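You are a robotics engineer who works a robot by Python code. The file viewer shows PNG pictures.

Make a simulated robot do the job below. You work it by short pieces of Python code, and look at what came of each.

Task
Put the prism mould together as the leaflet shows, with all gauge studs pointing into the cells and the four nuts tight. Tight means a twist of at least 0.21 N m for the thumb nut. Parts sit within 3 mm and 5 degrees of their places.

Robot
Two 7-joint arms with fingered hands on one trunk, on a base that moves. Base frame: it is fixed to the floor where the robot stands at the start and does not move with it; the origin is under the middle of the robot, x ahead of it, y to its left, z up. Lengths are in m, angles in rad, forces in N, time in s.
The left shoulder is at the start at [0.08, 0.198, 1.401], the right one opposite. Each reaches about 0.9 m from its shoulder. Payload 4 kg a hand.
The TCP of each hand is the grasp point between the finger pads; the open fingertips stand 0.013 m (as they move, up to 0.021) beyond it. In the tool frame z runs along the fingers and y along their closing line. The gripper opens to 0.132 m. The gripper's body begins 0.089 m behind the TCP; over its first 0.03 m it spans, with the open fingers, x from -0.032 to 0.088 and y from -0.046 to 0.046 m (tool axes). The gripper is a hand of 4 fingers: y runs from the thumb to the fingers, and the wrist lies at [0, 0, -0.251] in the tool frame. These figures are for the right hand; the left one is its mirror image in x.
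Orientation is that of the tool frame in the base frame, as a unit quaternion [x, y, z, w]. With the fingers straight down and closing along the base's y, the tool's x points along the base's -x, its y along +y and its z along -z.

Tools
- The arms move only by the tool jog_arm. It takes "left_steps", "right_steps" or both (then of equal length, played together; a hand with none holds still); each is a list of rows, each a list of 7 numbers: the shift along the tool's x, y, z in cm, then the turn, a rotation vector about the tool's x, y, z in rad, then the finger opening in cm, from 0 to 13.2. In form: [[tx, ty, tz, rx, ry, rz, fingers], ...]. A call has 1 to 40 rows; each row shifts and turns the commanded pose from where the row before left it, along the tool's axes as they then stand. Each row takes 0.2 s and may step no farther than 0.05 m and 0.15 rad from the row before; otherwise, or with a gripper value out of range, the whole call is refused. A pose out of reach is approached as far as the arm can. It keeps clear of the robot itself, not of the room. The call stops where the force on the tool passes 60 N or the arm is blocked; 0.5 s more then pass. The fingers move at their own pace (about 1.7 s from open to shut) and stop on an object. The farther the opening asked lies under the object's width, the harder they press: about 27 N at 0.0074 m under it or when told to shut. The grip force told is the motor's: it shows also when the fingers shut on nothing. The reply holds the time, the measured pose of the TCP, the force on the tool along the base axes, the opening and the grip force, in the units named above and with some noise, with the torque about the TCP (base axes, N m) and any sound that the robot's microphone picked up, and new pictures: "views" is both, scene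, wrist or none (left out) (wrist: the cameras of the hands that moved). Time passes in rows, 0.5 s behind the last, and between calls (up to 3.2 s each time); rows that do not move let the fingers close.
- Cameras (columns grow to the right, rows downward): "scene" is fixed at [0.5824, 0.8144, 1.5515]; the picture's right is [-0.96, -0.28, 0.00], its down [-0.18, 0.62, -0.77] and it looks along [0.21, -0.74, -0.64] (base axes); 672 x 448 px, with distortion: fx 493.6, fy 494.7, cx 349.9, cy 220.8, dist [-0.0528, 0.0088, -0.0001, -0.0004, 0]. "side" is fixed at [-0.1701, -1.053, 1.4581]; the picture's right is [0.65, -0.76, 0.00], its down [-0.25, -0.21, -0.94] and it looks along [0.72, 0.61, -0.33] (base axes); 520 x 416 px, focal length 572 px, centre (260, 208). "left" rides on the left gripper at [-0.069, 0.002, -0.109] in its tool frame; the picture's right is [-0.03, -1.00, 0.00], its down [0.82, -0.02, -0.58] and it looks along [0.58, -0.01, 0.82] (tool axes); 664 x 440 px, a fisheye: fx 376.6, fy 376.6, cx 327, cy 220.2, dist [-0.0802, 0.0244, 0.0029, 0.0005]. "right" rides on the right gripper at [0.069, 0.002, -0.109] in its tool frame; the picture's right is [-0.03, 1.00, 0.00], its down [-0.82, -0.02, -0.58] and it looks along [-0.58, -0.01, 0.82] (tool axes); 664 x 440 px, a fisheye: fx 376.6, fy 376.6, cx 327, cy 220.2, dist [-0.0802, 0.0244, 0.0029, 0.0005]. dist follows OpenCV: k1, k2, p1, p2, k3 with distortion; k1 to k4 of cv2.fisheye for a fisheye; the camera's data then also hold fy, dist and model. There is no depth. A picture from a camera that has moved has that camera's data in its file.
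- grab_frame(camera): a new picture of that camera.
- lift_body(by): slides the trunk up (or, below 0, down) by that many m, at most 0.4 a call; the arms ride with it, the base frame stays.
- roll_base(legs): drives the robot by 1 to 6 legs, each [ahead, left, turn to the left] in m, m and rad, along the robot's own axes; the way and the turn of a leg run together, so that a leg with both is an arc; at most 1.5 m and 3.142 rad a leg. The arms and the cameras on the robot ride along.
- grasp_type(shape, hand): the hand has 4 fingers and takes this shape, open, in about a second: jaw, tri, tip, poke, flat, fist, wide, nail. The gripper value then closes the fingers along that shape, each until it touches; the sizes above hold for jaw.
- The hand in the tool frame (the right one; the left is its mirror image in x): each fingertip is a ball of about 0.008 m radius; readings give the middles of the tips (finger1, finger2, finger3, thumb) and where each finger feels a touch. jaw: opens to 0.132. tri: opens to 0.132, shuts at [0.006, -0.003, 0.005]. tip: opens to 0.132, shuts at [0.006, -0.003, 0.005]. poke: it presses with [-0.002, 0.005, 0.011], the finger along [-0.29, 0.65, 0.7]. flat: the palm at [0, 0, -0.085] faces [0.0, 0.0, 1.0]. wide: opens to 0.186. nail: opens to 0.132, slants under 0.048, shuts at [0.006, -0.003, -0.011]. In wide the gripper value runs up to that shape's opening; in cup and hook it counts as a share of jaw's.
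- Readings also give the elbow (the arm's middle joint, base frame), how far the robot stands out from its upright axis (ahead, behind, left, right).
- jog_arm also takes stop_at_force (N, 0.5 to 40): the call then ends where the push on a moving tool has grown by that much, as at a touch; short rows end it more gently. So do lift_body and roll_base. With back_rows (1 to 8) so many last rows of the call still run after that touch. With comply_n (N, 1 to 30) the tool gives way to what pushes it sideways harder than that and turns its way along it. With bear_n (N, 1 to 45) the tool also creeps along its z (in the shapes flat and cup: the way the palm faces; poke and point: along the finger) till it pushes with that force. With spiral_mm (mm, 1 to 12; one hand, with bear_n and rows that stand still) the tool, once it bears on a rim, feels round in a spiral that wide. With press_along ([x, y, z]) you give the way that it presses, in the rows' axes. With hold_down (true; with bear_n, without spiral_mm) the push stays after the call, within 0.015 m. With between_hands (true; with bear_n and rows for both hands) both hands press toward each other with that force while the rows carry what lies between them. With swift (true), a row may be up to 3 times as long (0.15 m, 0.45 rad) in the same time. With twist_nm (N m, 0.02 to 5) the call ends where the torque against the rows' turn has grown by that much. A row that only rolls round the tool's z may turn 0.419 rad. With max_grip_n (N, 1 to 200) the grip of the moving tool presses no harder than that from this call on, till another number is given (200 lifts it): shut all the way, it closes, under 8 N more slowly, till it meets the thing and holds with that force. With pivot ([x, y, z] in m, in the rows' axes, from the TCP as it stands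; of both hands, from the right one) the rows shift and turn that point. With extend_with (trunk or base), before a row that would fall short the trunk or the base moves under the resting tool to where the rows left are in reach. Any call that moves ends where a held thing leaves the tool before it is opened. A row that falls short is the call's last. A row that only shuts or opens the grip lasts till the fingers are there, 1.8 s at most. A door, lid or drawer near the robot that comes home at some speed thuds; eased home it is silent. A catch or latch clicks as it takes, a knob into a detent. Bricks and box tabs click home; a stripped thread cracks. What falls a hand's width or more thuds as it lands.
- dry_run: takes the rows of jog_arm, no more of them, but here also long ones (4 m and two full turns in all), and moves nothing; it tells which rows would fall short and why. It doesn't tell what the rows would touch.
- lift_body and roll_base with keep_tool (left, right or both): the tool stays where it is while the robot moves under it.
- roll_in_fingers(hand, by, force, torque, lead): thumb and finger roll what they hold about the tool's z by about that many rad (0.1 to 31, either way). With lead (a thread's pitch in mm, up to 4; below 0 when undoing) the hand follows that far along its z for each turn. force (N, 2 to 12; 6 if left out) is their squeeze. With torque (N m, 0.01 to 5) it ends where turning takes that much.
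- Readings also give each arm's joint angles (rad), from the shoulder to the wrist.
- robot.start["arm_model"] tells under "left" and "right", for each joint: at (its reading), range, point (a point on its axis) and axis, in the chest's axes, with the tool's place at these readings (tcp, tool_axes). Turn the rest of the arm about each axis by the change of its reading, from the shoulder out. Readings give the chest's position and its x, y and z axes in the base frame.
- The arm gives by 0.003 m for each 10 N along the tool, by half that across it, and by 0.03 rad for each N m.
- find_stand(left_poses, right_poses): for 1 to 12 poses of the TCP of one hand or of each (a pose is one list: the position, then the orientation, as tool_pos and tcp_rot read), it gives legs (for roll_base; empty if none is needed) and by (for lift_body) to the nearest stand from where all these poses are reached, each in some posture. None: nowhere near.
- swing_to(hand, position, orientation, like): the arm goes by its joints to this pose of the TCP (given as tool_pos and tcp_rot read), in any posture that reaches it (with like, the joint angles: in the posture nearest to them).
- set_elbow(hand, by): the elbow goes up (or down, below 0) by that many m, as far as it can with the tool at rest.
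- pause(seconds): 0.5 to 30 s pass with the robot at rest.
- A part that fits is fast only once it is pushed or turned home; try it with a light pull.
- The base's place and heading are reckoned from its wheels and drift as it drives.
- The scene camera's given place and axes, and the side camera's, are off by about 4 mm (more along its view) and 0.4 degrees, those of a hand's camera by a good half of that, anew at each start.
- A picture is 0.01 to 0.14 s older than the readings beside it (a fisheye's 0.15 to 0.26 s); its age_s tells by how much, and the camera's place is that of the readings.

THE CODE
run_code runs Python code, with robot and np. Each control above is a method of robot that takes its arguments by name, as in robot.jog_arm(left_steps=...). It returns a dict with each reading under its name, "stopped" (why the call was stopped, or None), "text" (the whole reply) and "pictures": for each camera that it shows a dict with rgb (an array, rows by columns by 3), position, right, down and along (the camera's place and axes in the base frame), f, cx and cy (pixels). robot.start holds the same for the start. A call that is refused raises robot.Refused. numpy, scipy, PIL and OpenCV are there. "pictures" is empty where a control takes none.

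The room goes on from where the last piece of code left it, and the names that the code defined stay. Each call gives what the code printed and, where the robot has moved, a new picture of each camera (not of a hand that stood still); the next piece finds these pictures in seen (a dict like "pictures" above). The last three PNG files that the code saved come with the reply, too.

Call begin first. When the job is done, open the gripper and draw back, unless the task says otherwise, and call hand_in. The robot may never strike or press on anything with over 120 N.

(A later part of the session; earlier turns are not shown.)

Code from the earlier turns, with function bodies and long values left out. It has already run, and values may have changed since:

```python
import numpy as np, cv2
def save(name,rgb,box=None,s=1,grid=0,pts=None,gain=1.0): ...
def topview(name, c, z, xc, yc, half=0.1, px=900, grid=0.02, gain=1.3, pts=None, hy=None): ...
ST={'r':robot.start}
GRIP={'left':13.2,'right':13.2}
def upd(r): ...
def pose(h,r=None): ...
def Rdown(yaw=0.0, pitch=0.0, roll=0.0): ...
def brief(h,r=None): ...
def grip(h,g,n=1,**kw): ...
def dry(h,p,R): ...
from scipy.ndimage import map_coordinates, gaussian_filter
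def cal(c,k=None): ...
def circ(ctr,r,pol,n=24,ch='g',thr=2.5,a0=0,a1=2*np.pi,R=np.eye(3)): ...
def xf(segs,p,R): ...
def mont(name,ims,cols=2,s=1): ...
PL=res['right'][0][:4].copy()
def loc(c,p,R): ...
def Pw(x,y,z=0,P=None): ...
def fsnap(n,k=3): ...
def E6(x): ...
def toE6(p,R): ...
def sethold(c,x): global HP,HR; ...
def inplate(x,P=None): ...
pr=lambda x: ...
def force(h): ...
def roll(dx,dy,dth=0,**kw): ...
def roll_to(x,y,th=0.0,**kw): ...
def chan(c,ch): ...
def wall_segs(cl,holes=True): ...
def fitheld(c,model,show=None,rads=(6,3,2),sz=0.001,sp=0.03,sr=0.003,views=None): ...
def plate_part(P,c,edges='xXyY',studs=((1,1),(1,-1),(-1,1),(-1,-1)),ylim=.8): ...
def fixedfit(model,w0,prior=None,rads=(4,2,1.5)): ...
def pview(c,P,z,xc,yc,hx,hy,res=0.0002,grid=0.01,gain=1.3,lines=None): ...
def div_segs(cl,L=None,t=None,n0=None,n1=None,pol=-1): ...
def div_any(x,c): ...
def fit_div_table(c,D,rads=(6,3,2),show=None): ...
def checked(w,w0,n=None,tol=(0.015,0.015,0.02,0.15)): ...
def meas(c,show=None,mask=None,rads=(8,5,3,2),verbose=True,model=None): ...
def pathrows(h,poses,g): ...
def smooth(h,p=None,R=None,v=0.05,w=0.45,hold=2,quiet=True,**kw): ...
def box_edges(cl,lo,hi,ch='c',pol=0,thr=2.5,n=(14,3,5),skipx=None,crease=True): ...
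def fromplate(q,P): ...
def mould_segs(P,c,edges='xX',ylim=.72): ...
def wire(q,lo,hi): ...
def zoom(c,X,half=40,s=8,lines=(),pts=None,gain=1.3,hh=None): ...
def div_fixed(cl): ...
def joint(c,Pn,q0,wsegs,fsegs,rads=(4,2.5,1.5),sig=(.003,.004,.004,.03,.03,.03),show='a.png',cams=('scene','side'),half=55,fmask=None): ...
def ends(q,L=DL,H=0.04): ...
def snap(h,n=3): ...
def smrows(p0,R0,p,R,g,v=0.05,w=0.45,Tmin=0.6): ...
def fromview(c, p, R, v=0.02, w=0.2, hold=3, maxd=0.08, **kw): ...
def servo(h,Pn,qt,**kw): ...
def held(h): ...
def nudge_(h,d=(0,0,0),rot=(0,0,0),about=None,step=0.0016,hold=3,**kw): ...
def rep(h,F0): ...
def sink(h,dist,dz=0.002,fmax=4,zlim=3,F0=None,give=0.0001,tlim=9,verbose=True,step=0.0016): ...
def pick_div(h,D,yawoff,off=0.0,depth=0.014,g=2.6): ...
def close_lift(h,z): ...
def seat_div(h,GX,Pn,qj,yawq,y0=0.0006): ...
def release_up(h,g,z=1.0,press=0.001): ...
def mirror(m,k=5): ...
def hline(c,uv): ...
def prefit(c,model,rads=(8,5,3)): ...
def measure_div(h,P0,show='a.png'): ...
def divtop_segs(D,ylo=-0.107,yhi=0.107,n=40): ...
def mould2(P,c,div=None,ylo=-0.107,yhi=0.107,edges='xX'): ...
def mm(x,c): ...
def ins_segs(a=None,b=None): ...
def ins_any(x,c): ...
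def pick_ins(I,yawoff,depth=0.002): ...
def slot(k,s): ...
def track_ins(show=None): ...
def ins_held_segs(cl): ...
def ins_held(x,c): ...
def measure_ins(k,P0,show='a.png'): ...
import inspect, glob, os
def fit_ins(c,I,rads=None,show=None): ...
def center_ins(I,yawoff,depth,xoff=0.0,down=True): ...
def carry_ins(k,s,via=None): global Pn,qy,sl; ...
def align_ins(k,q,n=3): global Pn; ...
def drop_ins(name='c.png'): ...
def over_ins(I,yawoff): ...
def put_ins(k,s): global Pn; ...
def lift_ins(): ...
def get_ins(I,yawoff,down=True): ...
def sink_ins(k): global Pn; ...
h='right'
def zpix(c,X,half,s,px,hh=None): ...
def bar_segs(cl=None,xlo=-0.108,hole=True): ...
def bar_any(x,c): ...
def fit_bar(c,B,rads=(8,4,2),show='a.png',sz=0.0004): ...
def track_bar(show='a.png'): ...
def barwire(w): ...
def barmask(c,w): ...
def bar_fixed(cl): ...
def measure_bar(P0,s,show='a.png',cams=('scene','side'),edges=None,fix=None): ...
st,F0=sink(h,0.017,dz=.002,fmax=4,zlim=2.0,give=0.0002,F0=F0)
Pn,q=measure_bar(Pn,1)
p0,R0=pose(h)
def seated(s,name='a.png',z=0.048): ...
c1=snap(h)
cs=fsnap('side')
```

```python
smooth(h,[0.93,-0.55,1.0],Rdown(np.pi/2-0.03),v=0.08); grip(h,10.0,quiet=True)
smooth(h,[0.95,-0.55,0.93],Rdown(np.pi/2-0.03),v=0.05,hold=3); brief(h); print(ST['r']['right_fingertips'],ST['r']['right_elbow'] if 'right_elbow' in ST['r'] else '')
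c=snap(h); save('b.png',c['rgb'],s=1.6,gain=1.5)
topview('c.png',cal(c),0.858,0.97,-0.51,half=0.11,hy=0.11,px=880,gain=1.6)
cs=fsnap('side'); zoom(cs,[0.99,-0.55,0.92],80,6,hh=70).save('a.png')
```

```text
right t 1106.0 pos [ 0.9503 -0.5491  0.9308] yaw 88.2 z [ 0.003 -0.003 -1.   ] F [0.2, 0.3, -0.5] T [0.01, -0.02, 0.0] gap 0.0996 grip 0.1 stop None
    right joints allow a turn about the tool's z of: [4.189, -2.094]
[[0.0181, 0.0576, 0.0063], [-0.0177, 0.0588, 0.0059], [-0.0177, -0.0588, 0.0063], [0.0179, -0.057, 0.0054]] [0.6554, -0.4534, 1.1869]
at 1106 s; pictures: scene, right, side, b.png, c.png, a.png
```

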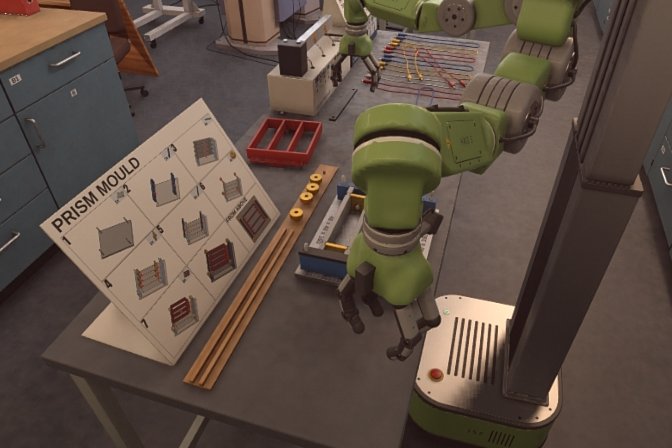

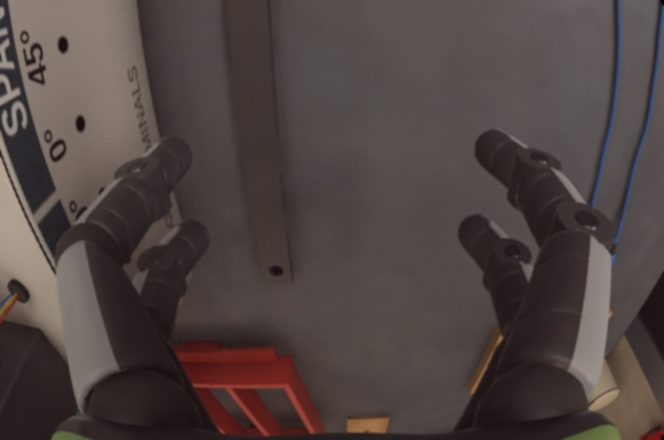

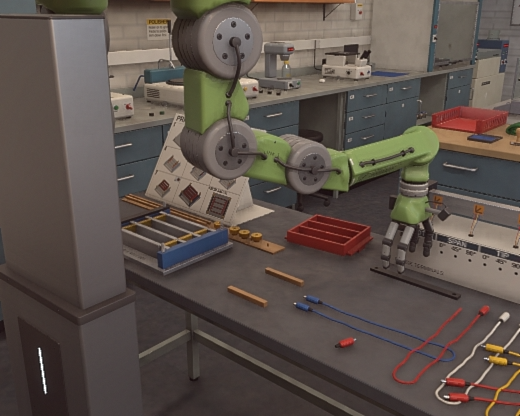

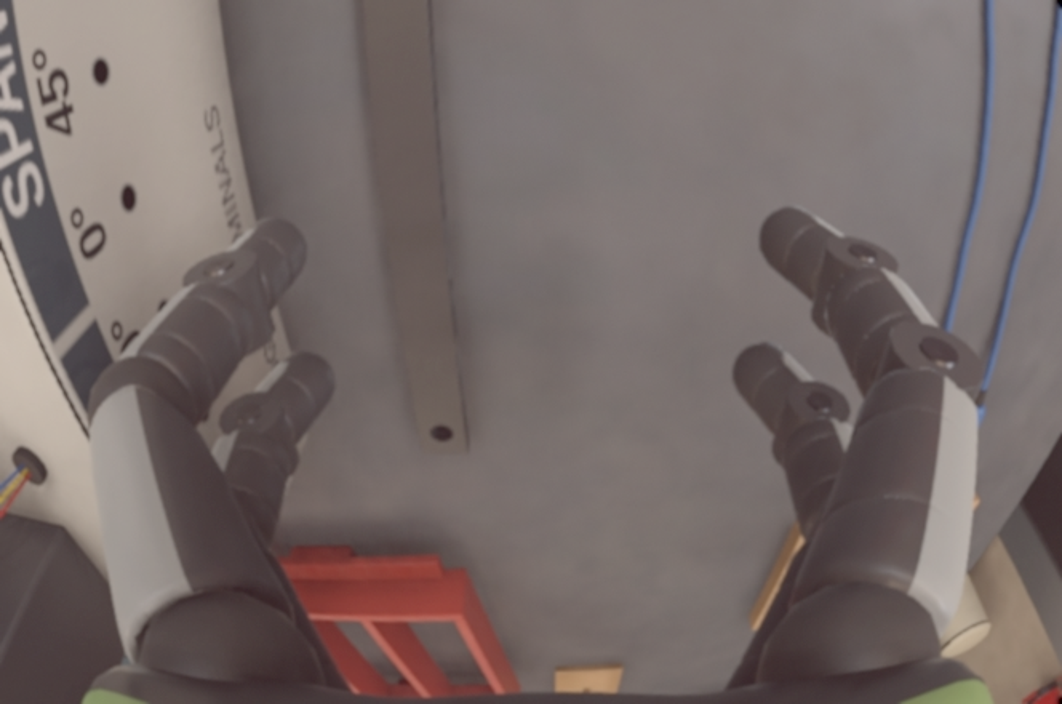

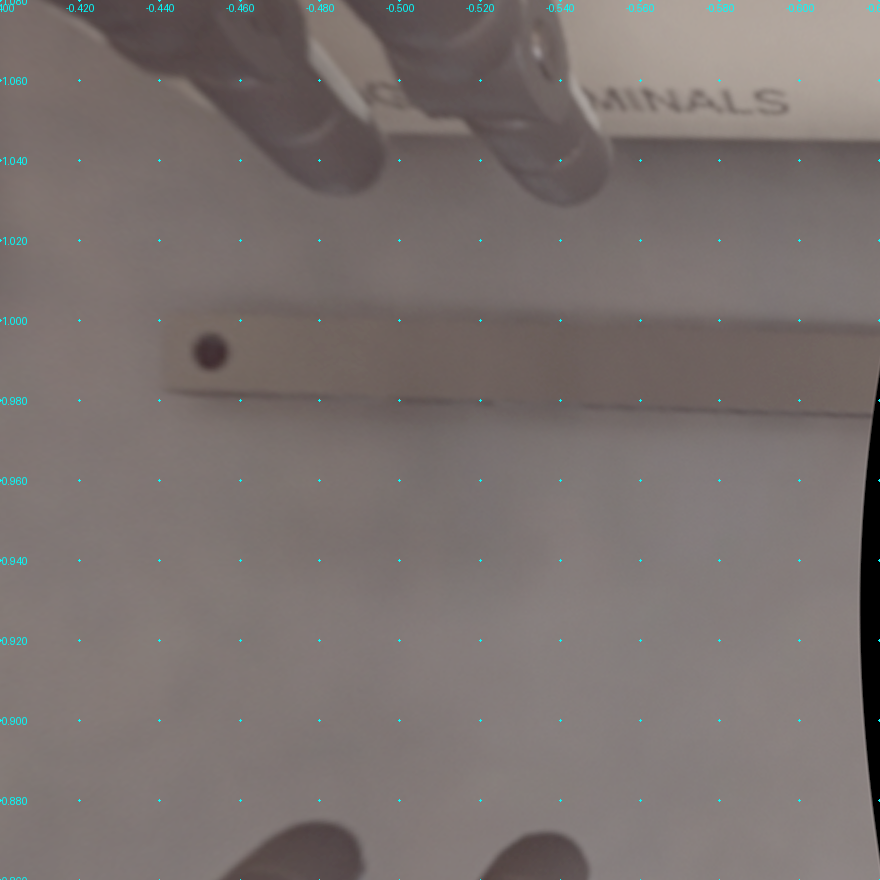

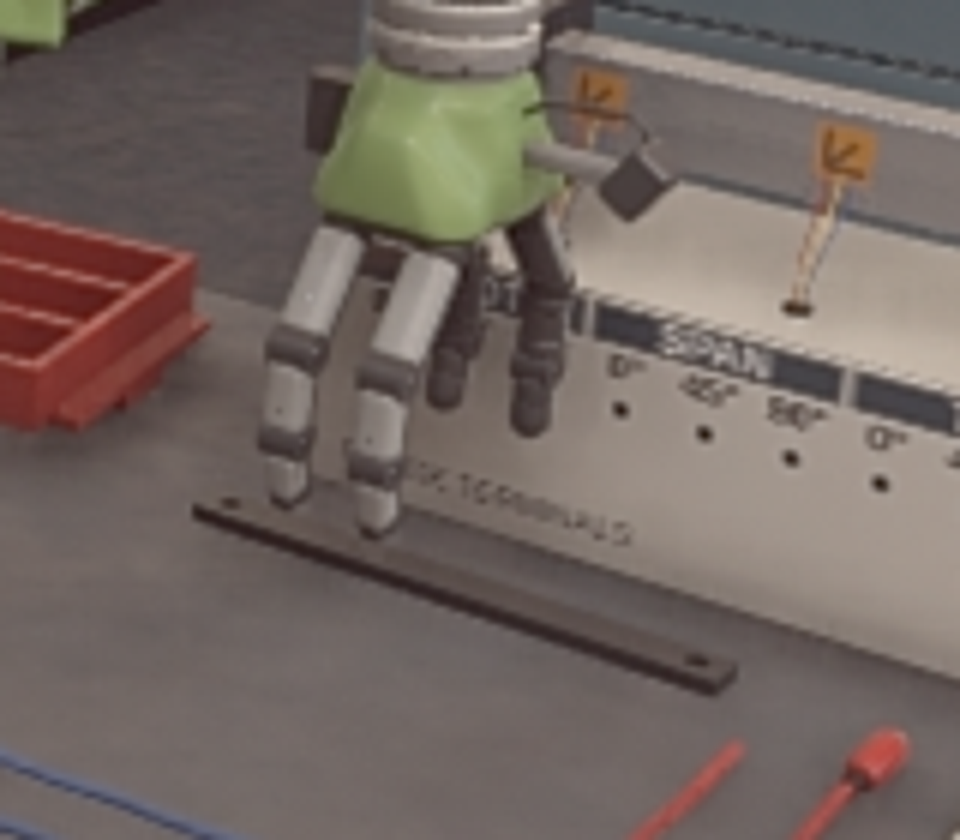

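```python
B2=fit_bar(c,[0.9889,-0.5525,0.858,np.pi/2-0.033],rads=(4,2,1.5),show=None)
fromview(c,[B2[0]-0.0355,B2[1],0.875],Rdown(B2[3]),v=0.04)
st,F0=sink(h,0.014,dz=0.002,fmax=3,zlim=1.2,give=0); print(st); brief(h)
c=snap(h); save('a.png',c['rgb'],s=1.5,gain=1.5)
```

```text
n [67] med|res| [0.62]
  bar [ 0.9882 -0.5523  0.8581  1.5246]
   [ 0.9528 -0.553   0.873 ] F [-0.1  0.5  0.2] T [0.0, 0.01, 0.02] 
   [ 0.9535 -0.5532  0.8711] F [0.2 0.2 0.6] T [0.03, 0.0, -0.01] 
   [ 0.953  -0.5545  0.8697] F [0.1 0.2 0.1] T [-0.01, -0.03, -0.01] 
   [ 0.9524 -0.554   0.8677] F [0.3 0.6 0.2] T [0.01, 0.01, 0.01] 
   [ 0.9522 -0.5534  0.8654] F [-0.4  0.3  0. ] T [0.03, 0.01, -0.02] 
   [ 0.953  -0.5537  0.8632] F [-0.2  0.2  0.7] T [0.01, 0.01, 0.01] 
   [ 0.9534 -0.5532  0.8629] F [-0.5 -0.4  1.8] T [-0.04, 0.12, 0.03] stopped in row 3 (right hand):
stop
right t 1117.7 pos [ 0.9534 -0.5532  0.8629] yaw 87.2 z [-0.003  0.    -1.   ] F [-0.5, -0.7, 1.5] T [-0.04, 0.12, 0.03] gap 0.0999 grip 0.0 stop stopped in row 3 (right hand): the force on the tool changed by as much as was asked; the commanded pose now lies on the row's line, as far along as the tool got
    right_touch: [[0.0182, 0.0631, 0.0139], [-0.0192, 0.0617, 0.0147], -, -]
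    right joints allow a turn about the tool's z of: [3.84, -2.269]
    stopped in row 3 (right hand): the force on the tool changed by as much as was asked; the commanded pose now lies on the row's line, as far along as the tool got
at 1118 s; pictures: scene, right, side, a.png
```

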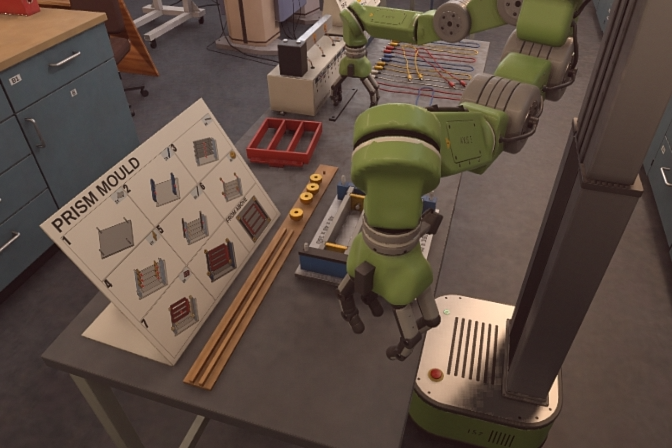

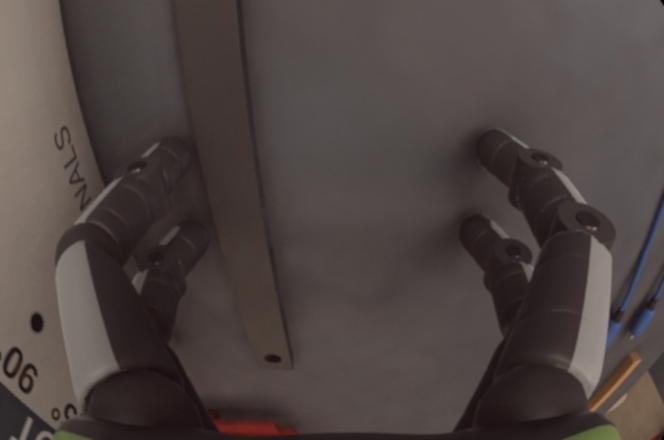

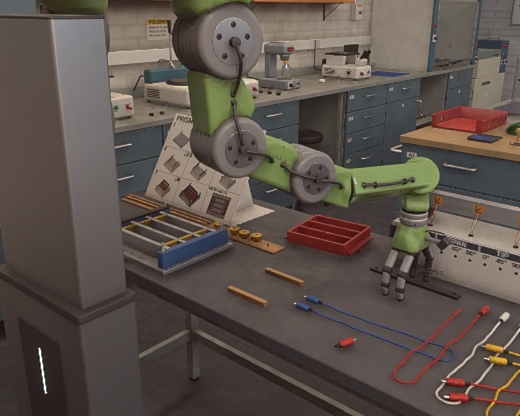

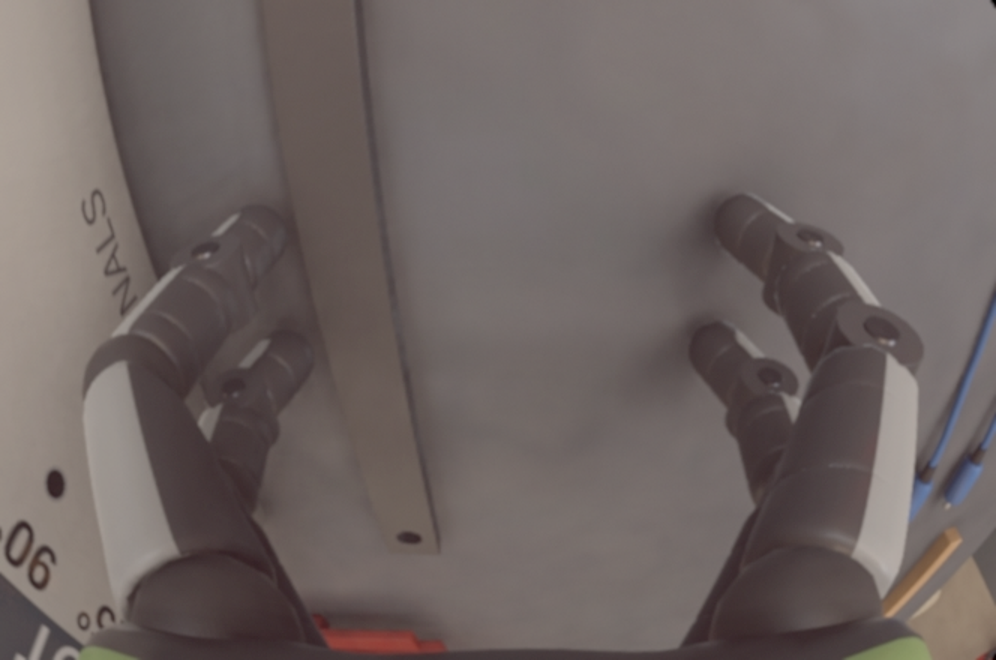

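```python
nudge_(h,[0,0,0.0013],hold=2); rep(h,F0)
for i in range(4):
    r=nudge_(h,[-0.009,0.0003,0],step=0.002,stop_at_force=7); rep(h,F0); print(r.get('right_touch'))
    if r['stopped']: break
nudge_(h,[0.003,0,0],hold=1); r=nudge_(h,[0,0,0.03],step=0.004,stop_at_force=3)
p0,R0=pose(h); smooth(h,[0.945,p0[1],0.93],v=0.05,hold=3)
c=snap(h); topview('c.png',cal(c),0.858,0.97,-0.51,half=0.11,hy=0.11,px=880,gain=1.6)
```

```text
[ 0.9535 -0.5544  0.8656] F [-0.   0.7  0.4] T [-0.02, -0.04, 0.01] 
   [ 0.9445 -0.5545  0.8653] F [0.6 0.1 0.7] T [-0.01, -0.02, 0.01] 
[None, None, None, [0.0177, -0.051, 0.0069]]
   [ 0.9356 -0.5552  0.8645] F [0.5 0.2 0.8] T [-0.03, 0.01, 0.05] 
[None, None, [-0.0185, -0.0513, 0.0068], [0.0189, -0.0515, 0.0069]]
   [ 0.926  -0.5528  0.8648] F [0.8 0.2 1. ] T [0.02, -0.01, -0.03] 
[None, None, [-0.0175, -0.0511, 0.0065], [0.0183, -0.0506, 0.0073]]
   [ 0.9175 -0.5522  0.8637] F [0.8 0.1 0.4] T [-0.01, 0.02, -0.02] 
[None, None, [-0.0175, -0.0499, 0.0071], None]
at 1131 s; pictures: scene, right, side, c.png
```

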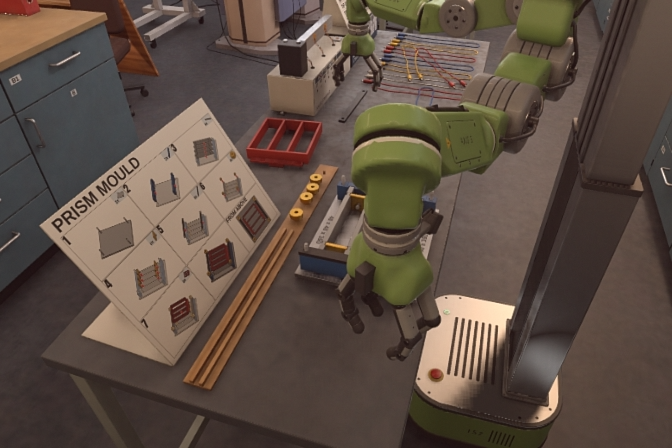

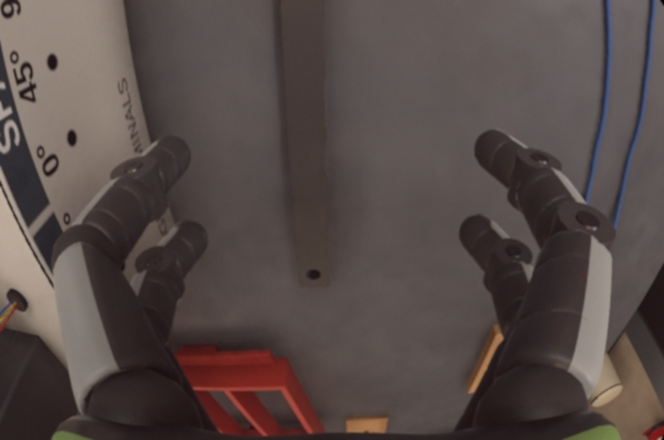

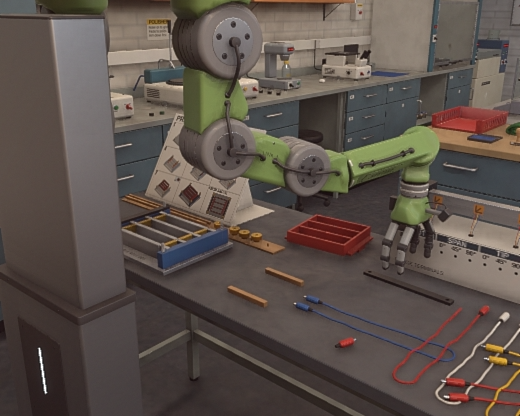

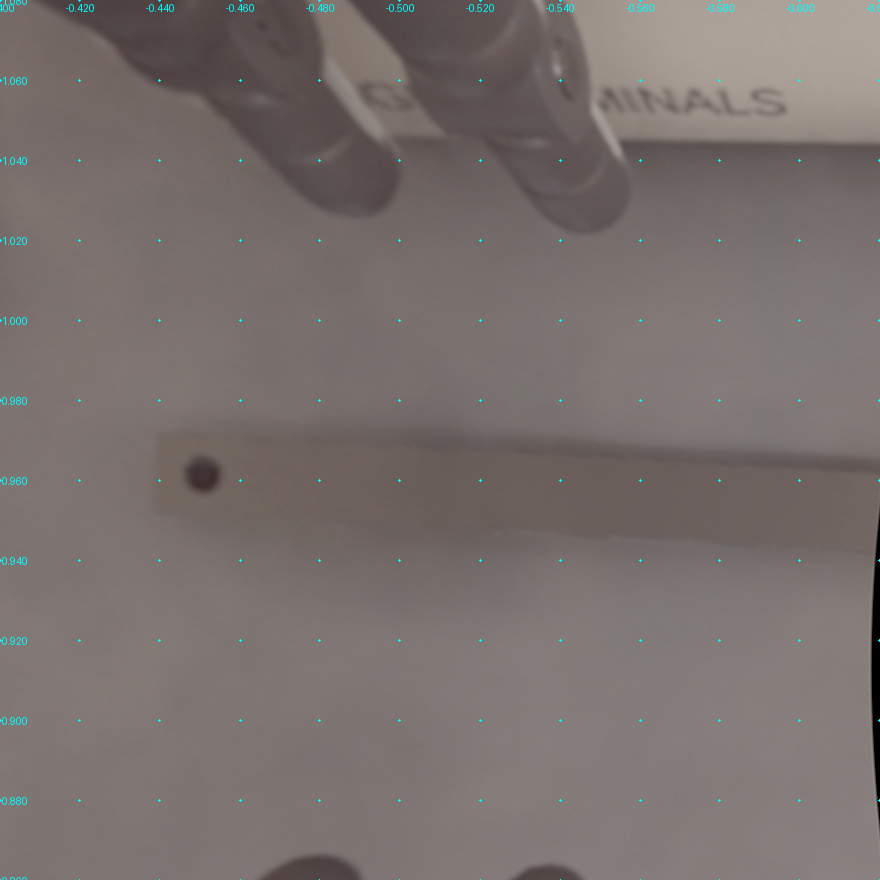

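```python
B2=fit_bar(c,[0.9562,-0.5507,0.8575,np.pi/2-0.055],rads=(3,2,1.5),show=None)
r=upd(robot.grasp_type(shape='nail',hand='right')); GRIP[h]=13.2
grip(h,3.0); print(ST['r']['right_fingertips'])
smooth(h,[B2[0],B2[1],0.875],Rdown(B2[3]),v=0.04,hold=3); brief(h)
c=snap(h); B2=fit_bar(c,B2,rads=(5,3,2)); save('b.png',c['rgb'],s=1.5,gain=1.6)
cs=fsnap('side'); zoom(cs,[0.956,-0.55,0.89],45,10,hh=40,gain=1.6).save('c.png')
```

```text
n [75] med|res| [0.35]
  bar [ 0.9557 -0.5498  0.8574  1.5128]
right t 1133.9 pos [ 0.9438 -0.5518  0.9312] yaw 87.2 z [-0.001 -0.001 -1.   ] F [0.2, 0.0, 0.4] T [0.0, -0.01, 0.05] gap 0.0315 grip 0.0 stop None
    right joints allow a turn about the tool's z of: [4.189, -2.094]
[[0.0182, 0.0233, -0.011], [-0.0182, 0.0227, -0.0108], [-0.0176, -0.0227, -0.0106], [0.0187, -0.0274, -0.0097]]
right t 1136.2 pos [ 0.9574 -0.5502  0.8744] yaw 86.8 z [ 0.     0.003 -1.   ] F [0.0, 0.0, 0.7] T [-0.03, -0.01, 0.01] gap 0.0302 grip 0.1 stop None
    right joints allow a turn about the tool's z of: [3.84, -2.269]
n [86] med|res| [0.24]
  bar [ 0.9566 -0.5515  0.8571  1.5151]
at 1136 s; pictures: scene, right, side, a.png, b.png, c.png
```

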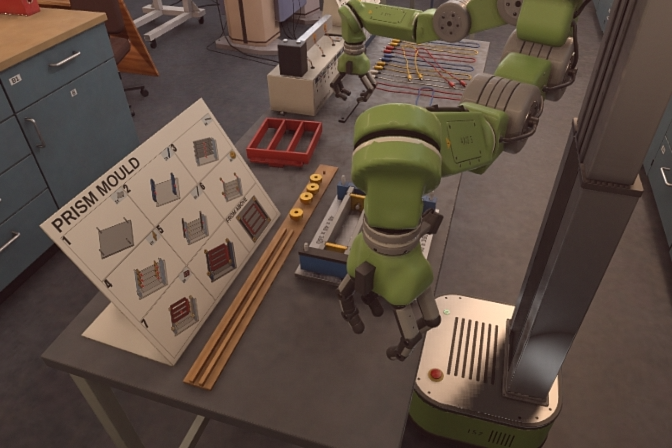

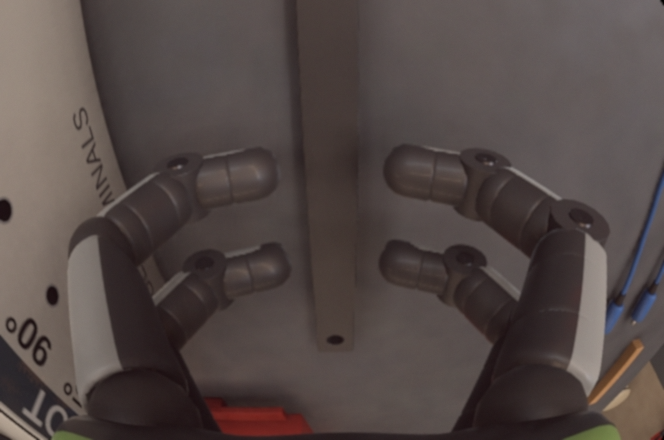

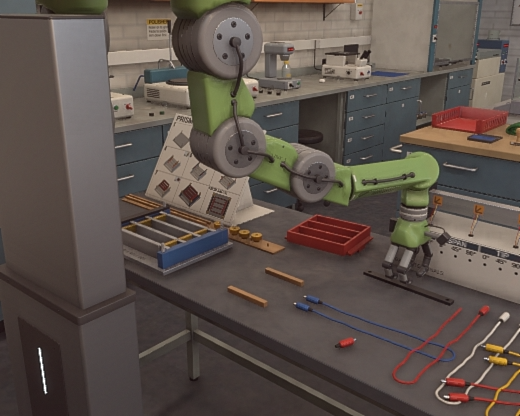

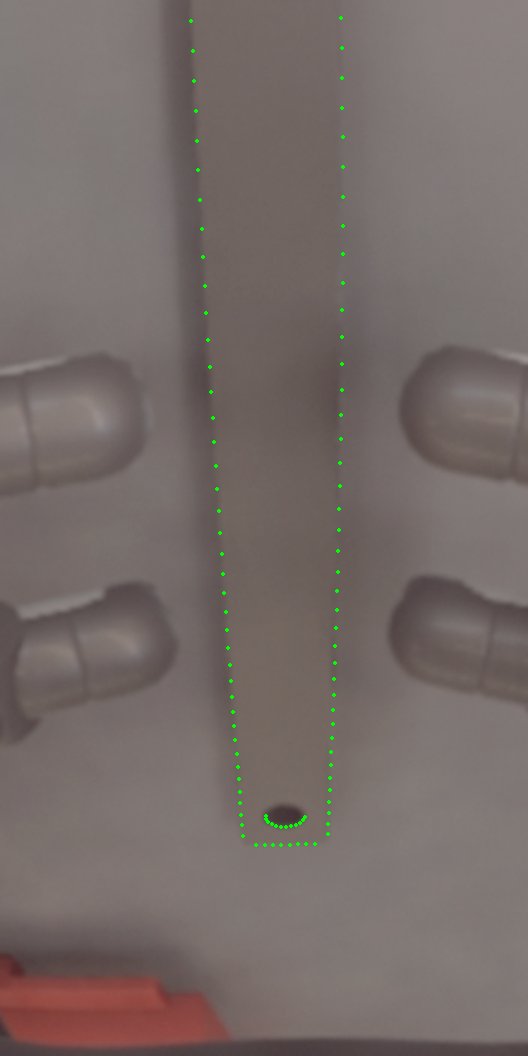

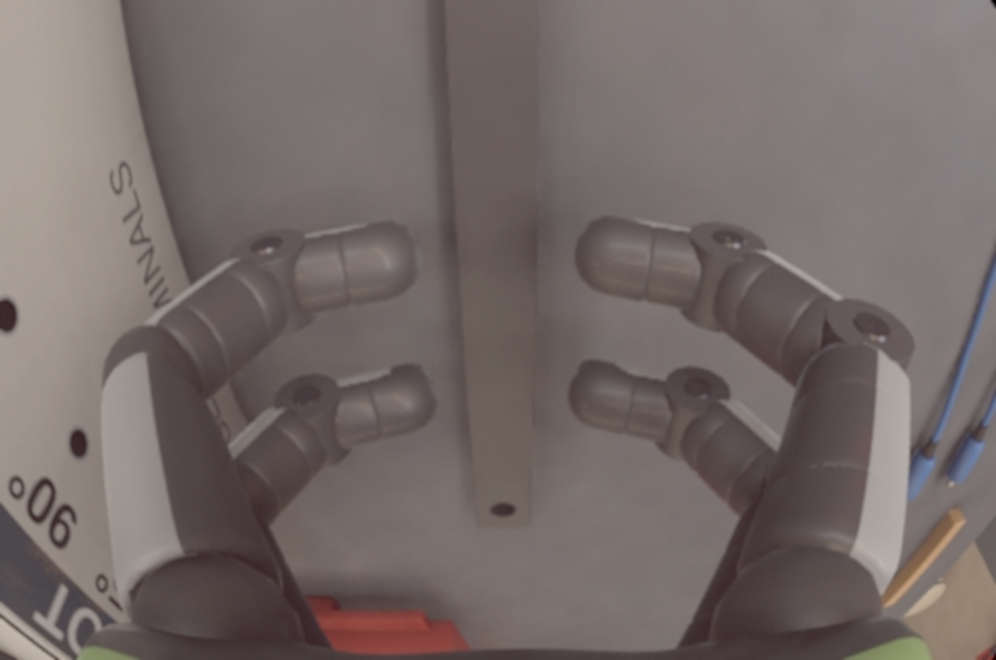

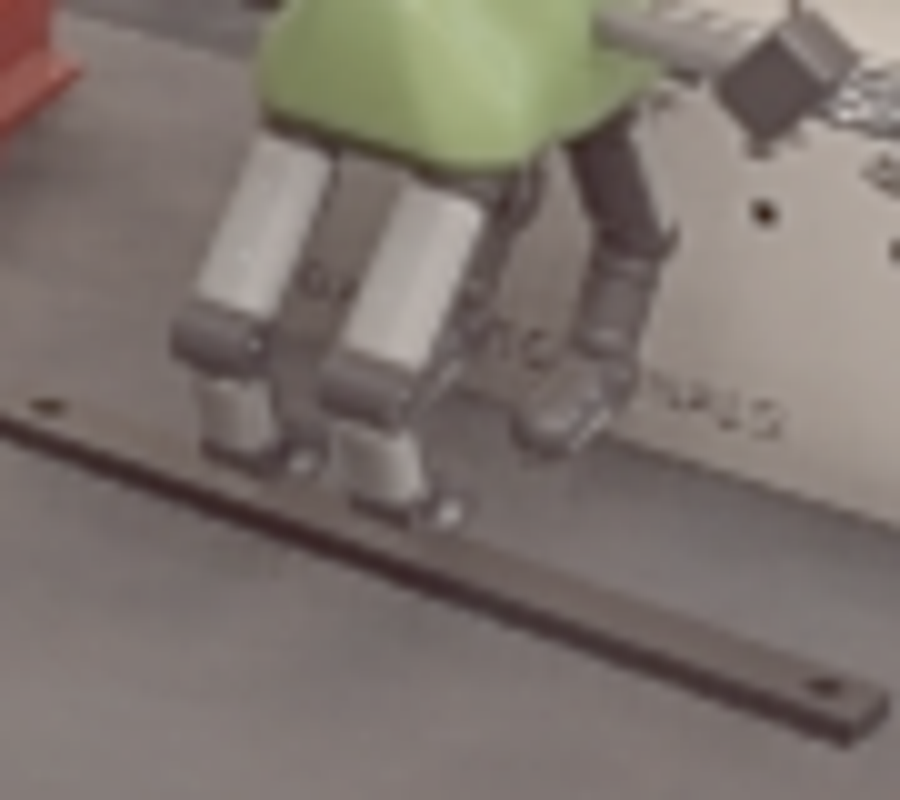

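```python
fromview(c,[B2[0],B2[1],0.858],Rdown(B2[3]),v=0.02)
st,F0=sink(h,0.014,dz=0.002,fmax=3,zlim=1.2,give=0); print(st); brief(h); print(ST['r']['right_fingertips'])
c=snap(h); Bf=fit_bar(c,B2,rads=(5,3,2),sz=0.004); print(c['tR'].inv().apply(Bf[:3]-c['tp']))
```

```text
[ 0.9574 -0.5532  0.8563] F [-0.  -0.3 -0.1] T [-0.02, 0.0, -0.04] 
   [ 0.9566 -0.5523  0.8546] F [-0.5 -0.1  0.1] T [0.02, 0.0, 0.0] 
   [ 0.9576 -0.5518  0.8527] F [-0.4 -0.3 -0.2] T [0.02, 0.0, 0.02] 
   [ 0.9575 -0.5514  0.8504] F [-0.2  0.1  0. ] T [-0.01, 0.0, -0.04] 
   [ 0.9563 -0.5529  0.8497] F [-0.5 -0.1  0. ] T [0.02, -0.04, -0.02] 
   [ 0.9584 -0.5532  0.8479] F [-0.4 -0.5  1.9] T [0.03, 0.02, 0.02] 
force
right t 1145.9 pos [ 0.9584 -0.5532  0.8479] yaw 86.8 z [ 0.     0.003 -1.   ] F [0.5, 1.6, 3.0] T [0.03, 0.02, 0.02] gap 0.0301 grip 0.1 stop None
    right_touch: [[0.0193, 0.0177, -0.0032], [-0.0182, 0.0178, -0.0028], [-0.0176, -0.0181, -0.0033], -]
    right joints allow a turn about the tool's z of: [3.84, -2.269]
[[0.0182, 0.0233, -0.011], [-0.0182, 0.0227, -0.0108], [-0.0176, -0.0227, -0.0106], [0.0183, -0.0232, -0.0114]]
n [90] med|res| [0.29]
  bar [ 0.9576 -0.5495  0.8566  1.514 ]
[-0.0017  0.0009 -0.0094]
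at 1146 s; pictures: scene, right, side, a.png
```

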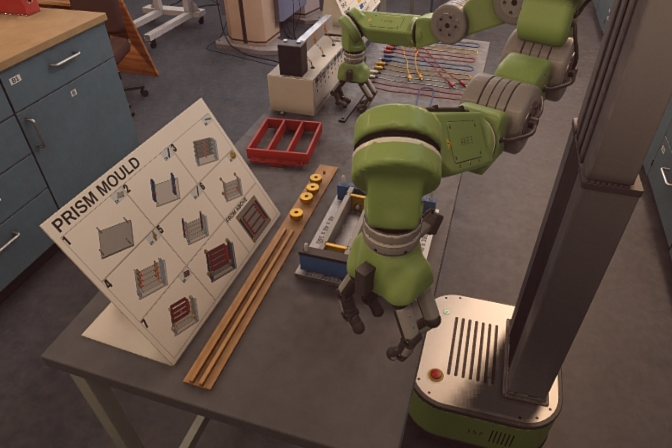

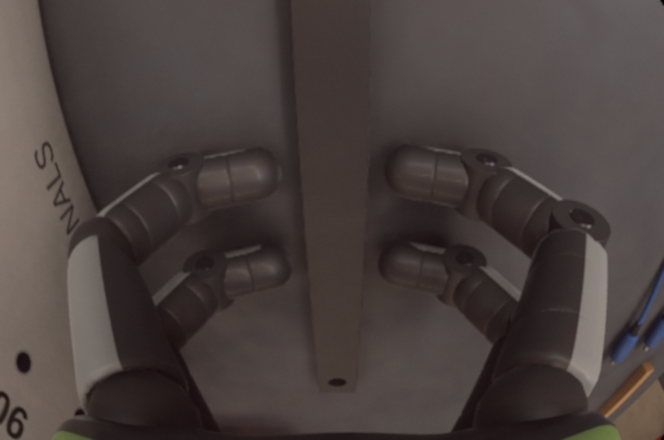

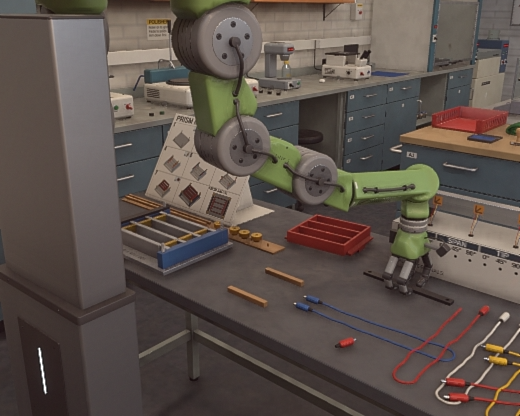

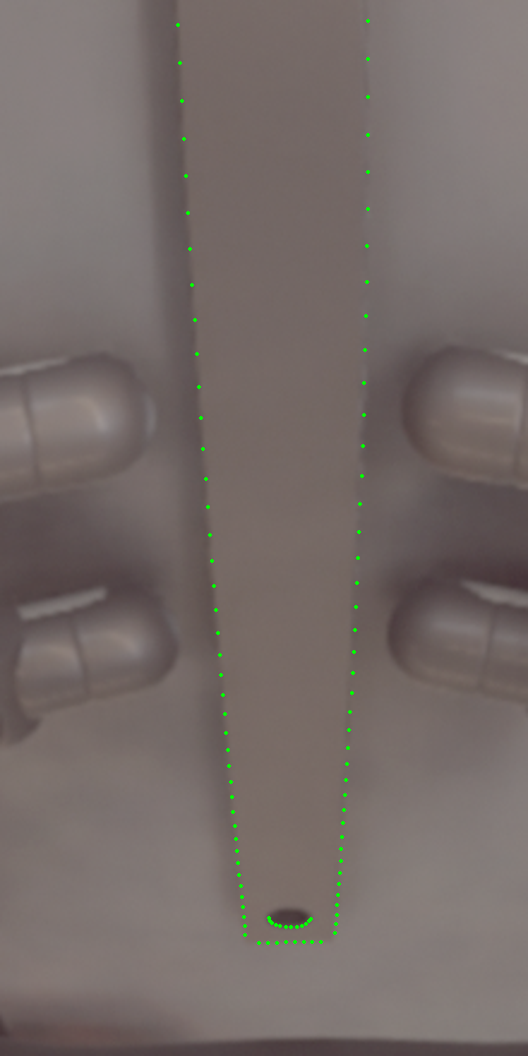

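```python
sethold(c,Bf)
r=upd(robot.jog_arm(right_steps=[[0,0,0,0,0,0,0.0]]*6,bear_n=3,max_grip_n=8)); GRIP[h]=0.0; brief(h); print(r['right_fingertips'])
r=nudge_(h,[0,0,0.008],step=0.002,hold=4); brief(h); print(force(h),r['right_fingertips'])
c,w=track_bar()
cs=fsnap('side'); zoom(cs,[0.956,-0.55,0.87],55,8,hh=35,gain=1.6).save('c.png')
```

```text
right t 1147.4 pos [ 0.957  -0.5522  0.8464] yaw 86.6 z [ 0.     0.003 -1.   ] F [1.1, -0.5, 2.0] T [0.07, 0.0, -0.01] gap 0.0178 grip 8.1 stop None
    right_touch: [[0.0179, 0.0097, -0.0107], [-0.0179, 0.0104, -0.0106], [-0.0178, -0.0108, -0.0102], [0.0189, -0.011, -0.012]]
    right joints allow a turn about the tool's z of: [3.84, -2.269]
[[0.0179, 0.0154, -0.0119], [-0.0183, 0.0157, -0.0114], [-0.0183, -0.016, -0.0121], [0.0184, -0.0169, -0.0124]]
right t 1149.3 pos [ 0.9562 -0.5513  0.8524] yaw 86.8 z [ 0.     0.003 -1.   ] F [0.0, 0.8, -2.5] T [0.02, 0.01, -0.02] gap 0.0172 grip 8.0 stop None
    right_touch: [[0.0181, 0.0091, -0.0125], [-0.0191, 0.0097, -0.0115], [-0.0186, -0.0097, -0.0112], [0.0179, -0.0115, -0.0116]]
    right joints allow a turn about the tool's z of: [3.84, -2.269]
[-0.08 -0.06 -2.95] [[0.0179, 0.0154, -0.0119], [-0.0179, 0.0162, -0.01], [-0.0174, -0.0158, -0.0118], [0.0184, -0.0169, -0.0124]]
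  t 1149.3 hand [ -0.5   0.1 -10. ] [ 3.127  0.003 -3.14 ] gap 0.0172 8.0 F [-0.08 -0.06 -2.95]
at 1149 s; pictures: scene, right, side, a.png, c.png
```

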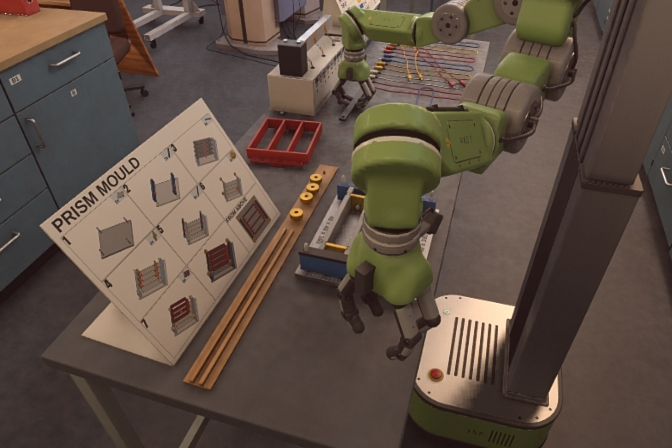

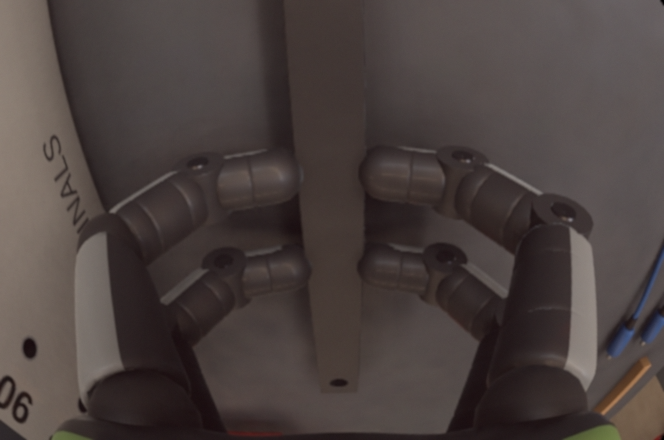

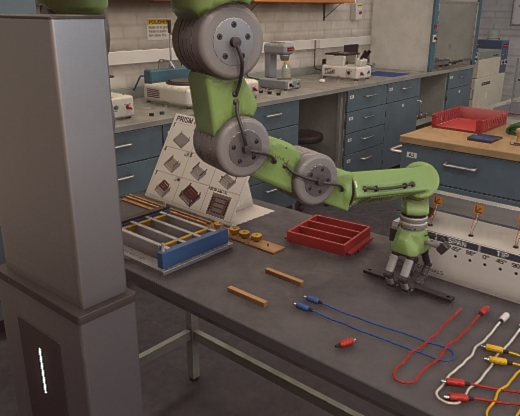

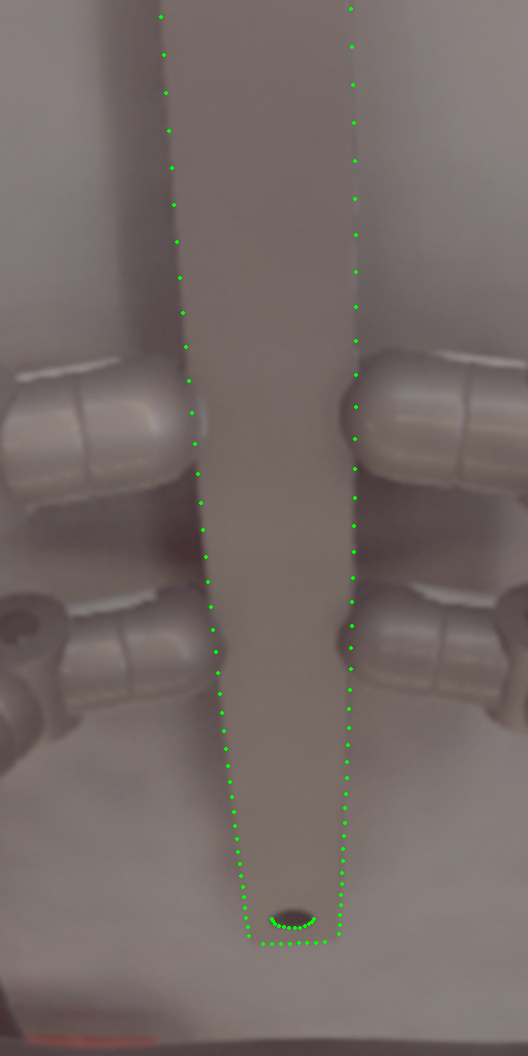

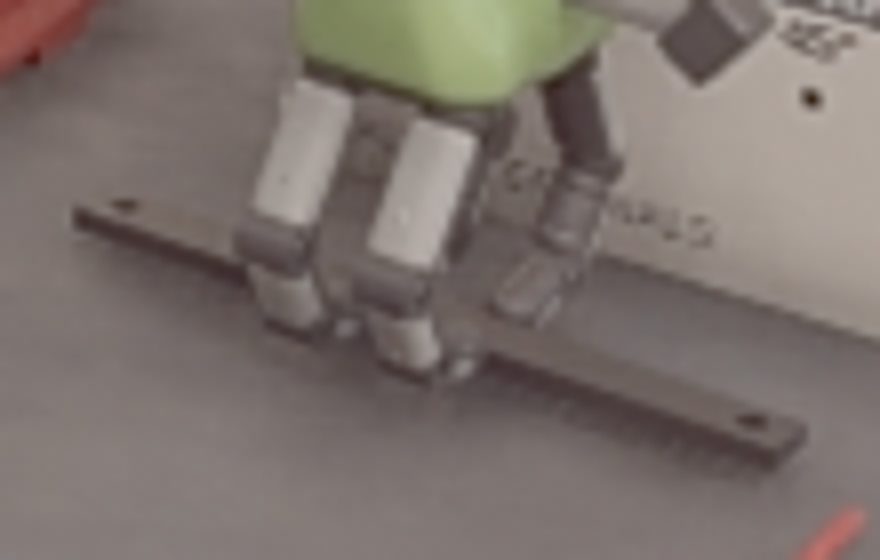

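```python
def holepx(c,guess,r=9):
    g=gaussian_filter(c['rgb'].astype(float).mean(2),0.6); x,y=int(guess[0]),int(guess[1]); p=g[y-r:y+r+1,x-r-3:x+r+4]; w=np.clip(np.median(p)-3-p,0,None)
    yy,xx=np.mgrid[y-r:y+r+1,x-r-3:x+r+4]; return np.array([(w*xx).sum(),(w*yy).sum()])/w.sum()
print(holepx(c,(339,382)))
for i in range(3):
    upd(robot.pause(seconds=3.0)); c,w=track_bar(show=None); print(holepx(c,(339,382)),ST['r']['right_touch'])
```

```text
[338.6296 382.3701]
  t 1152.3 hand [ -0.3  -0.  -10.1] [ 3.123  0.008 -3.14 ] gap 0.0166 8.3 F [-0.07  0.09 -2.82]
[339.0911 383.3797] [[0.018, 0.0084, -0.0108], [-0.0191, 0.0096, -0.0106], [-0.0184, -0.0097, -0.0109], [0.0178, -0.0112, -0.0109]]
  t 1155.3 hand [  0.2  -0.  -10.2] [ 3.123  0.01  -3.139] gap 0.0166 8.1 F [-0.17  0.   -2.56]
[339.0911 383.3728] [[0.0183, 0.0091, -0.0101], [-0.0192, 0.0095, -0.0114], [-0.0173, -0.0102, -0.0115], [0.0185, -0.0108, -0.0113]]
  t 1158.3 hand [ -0.2   0.  -10.2] [ 3.124  0.018 -3.139] gap 0.0162 8.3 F [ 0.    0.06 -2.7 ]
[339.1577 385.0275] [[0.0178, 0.0087, -0.0112], [-0.0195, 0.01, -0.0113], [-0.0179, -0.01, -0.0104], [0.0179, -0.0105, -0.0113]]
at 1158 s; pictures: scene, side
```

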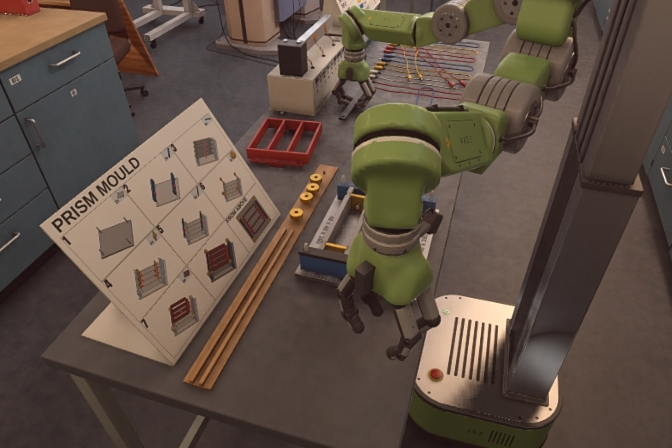

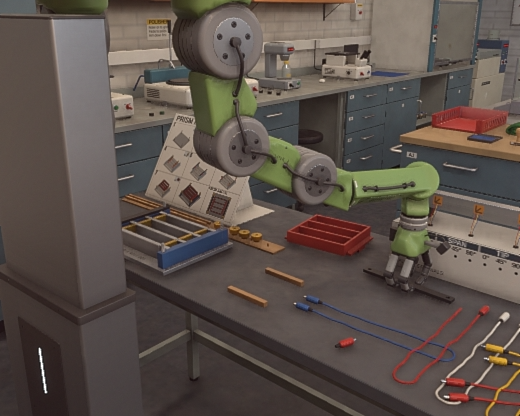

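```python
dry(h,[0.745,-0.30,0.865],Rdown(0.03))
print(ST['r']['right_joints'] if 'right_joints' in ST['r'] else [k for k in ST['r'] if k.startswith('right')])
cs=fsnap('side'); topview('a.png',cs,0.862,0.78,-0.35,half=0.2,px=900,gain=1.5)
```

```text
every row is in reach
right fingertips at the last pose, as now bent (base frame): [[0.727, -0.287, 0.876], [0.763, -0.285, 0.876], [0.764, -0.316, 0.876], [0.728, -0.319, 0.876]]
['right_tool_pos', 'right_tcp_rot', 'right_ft_force', 'right_mean force', 'right_wrist_torque', 'right_finger_gap', 'right_finger_force', 'right_shape', 'right_fingertips', 'right_touch', 'right_joint angles', 'right_elbow']
at 1158 s; pictures: scene, side, a.png
```

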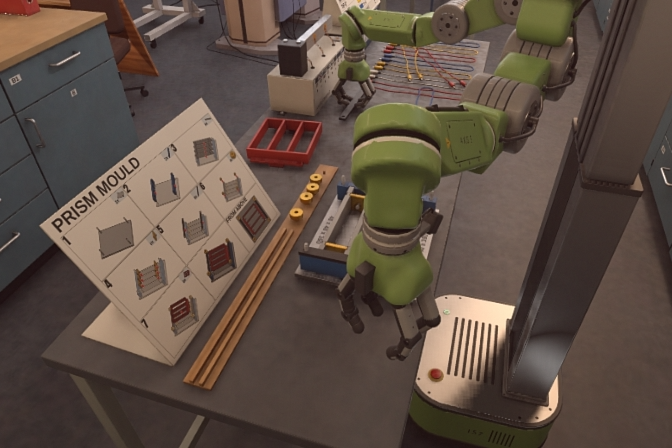

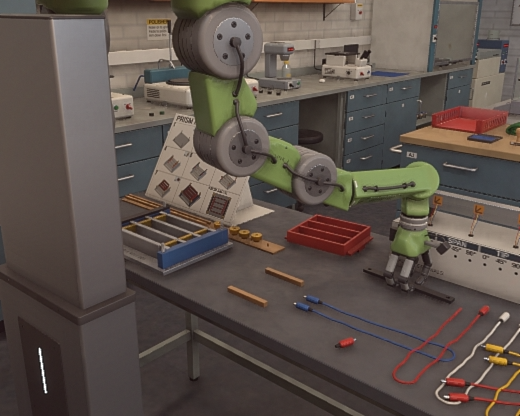

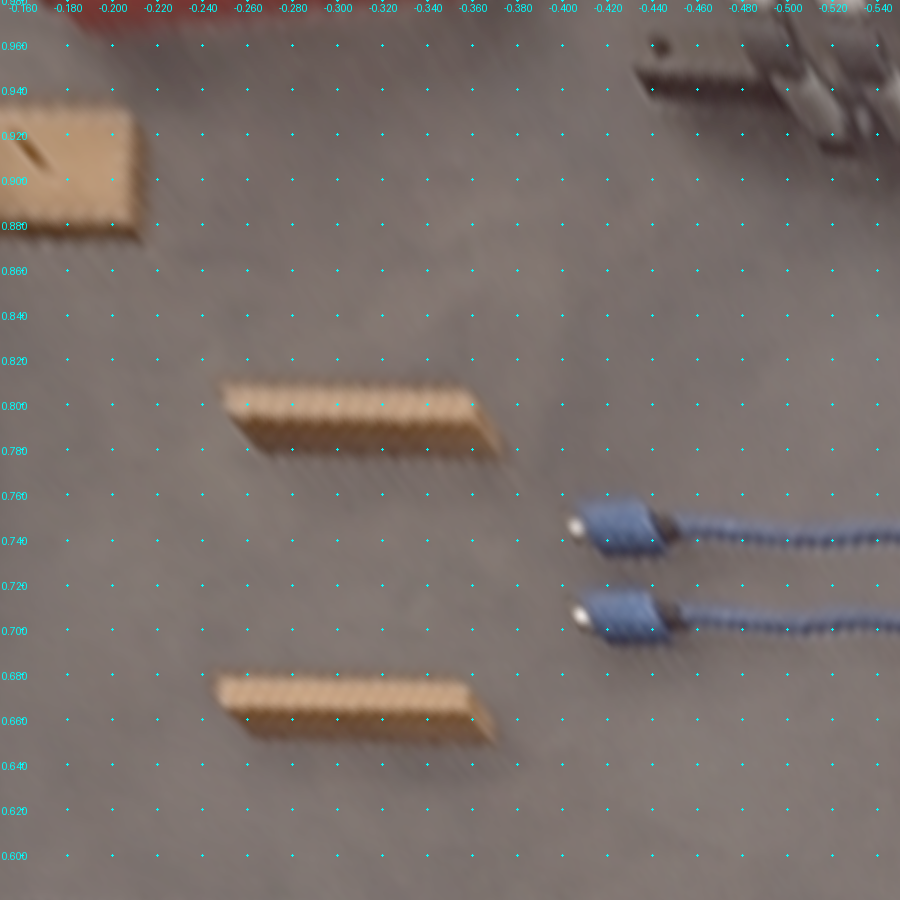

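```python
p0,R0=pose(h); smooth(h,[p0[0]-0.005,p0[1],0.882],v=0.025,hold=1)
c,w=track_bar(show=None)
smooth(h,[0.745,-0.303,0.882],Rdown(0.02),v=0.06,w=0.3,hold=3); brief(h)
c,w=track_bar(); print(w)
cs=fsnap('side'); zoom(cs,[0.745,-0.30,0.87],55,8,hh=40,gain=1.6).save('c.png')
```

```text
t 1160.0 hand [ 1.5 -0.1 -9. ] [ 3.124  0.038 -3.139] gap 0.0162 7.4 F [ 0.7 -0.7 -3.9]
right t 1166.1 pos [ 0.7468 -0.3036  0.8822] yaw 1.3 z [ 0.002  0.    -1.   ] F [0.6, 0.6, -3.1] T [0.01, 0.0, -0.01] gap 0.0158 grip 7.4 stop None
    right_touch: [[0.0142, 0.0087, -0.0038], [-0.0191, 0.0092, -0.0113], [-0.0191, -0.0102, -0.0096], [0.023, -0.0112, -0.004]]
    right joints allow a turn about the tool's z of: [1.92, -4.363]
  t 1166.1 hand [ 9.3 -0.2 -7.3] [ 3.123  0.096 -3.14 ] gap 0.0158 7.4 F [ 0.07  0.49 -2.4 ]
[ 0.7359 -0.304   0.8881  0.0401 -0.0962  0.0008]
at 1166 s; pictures: scene, right, side, a.png, c.png
```

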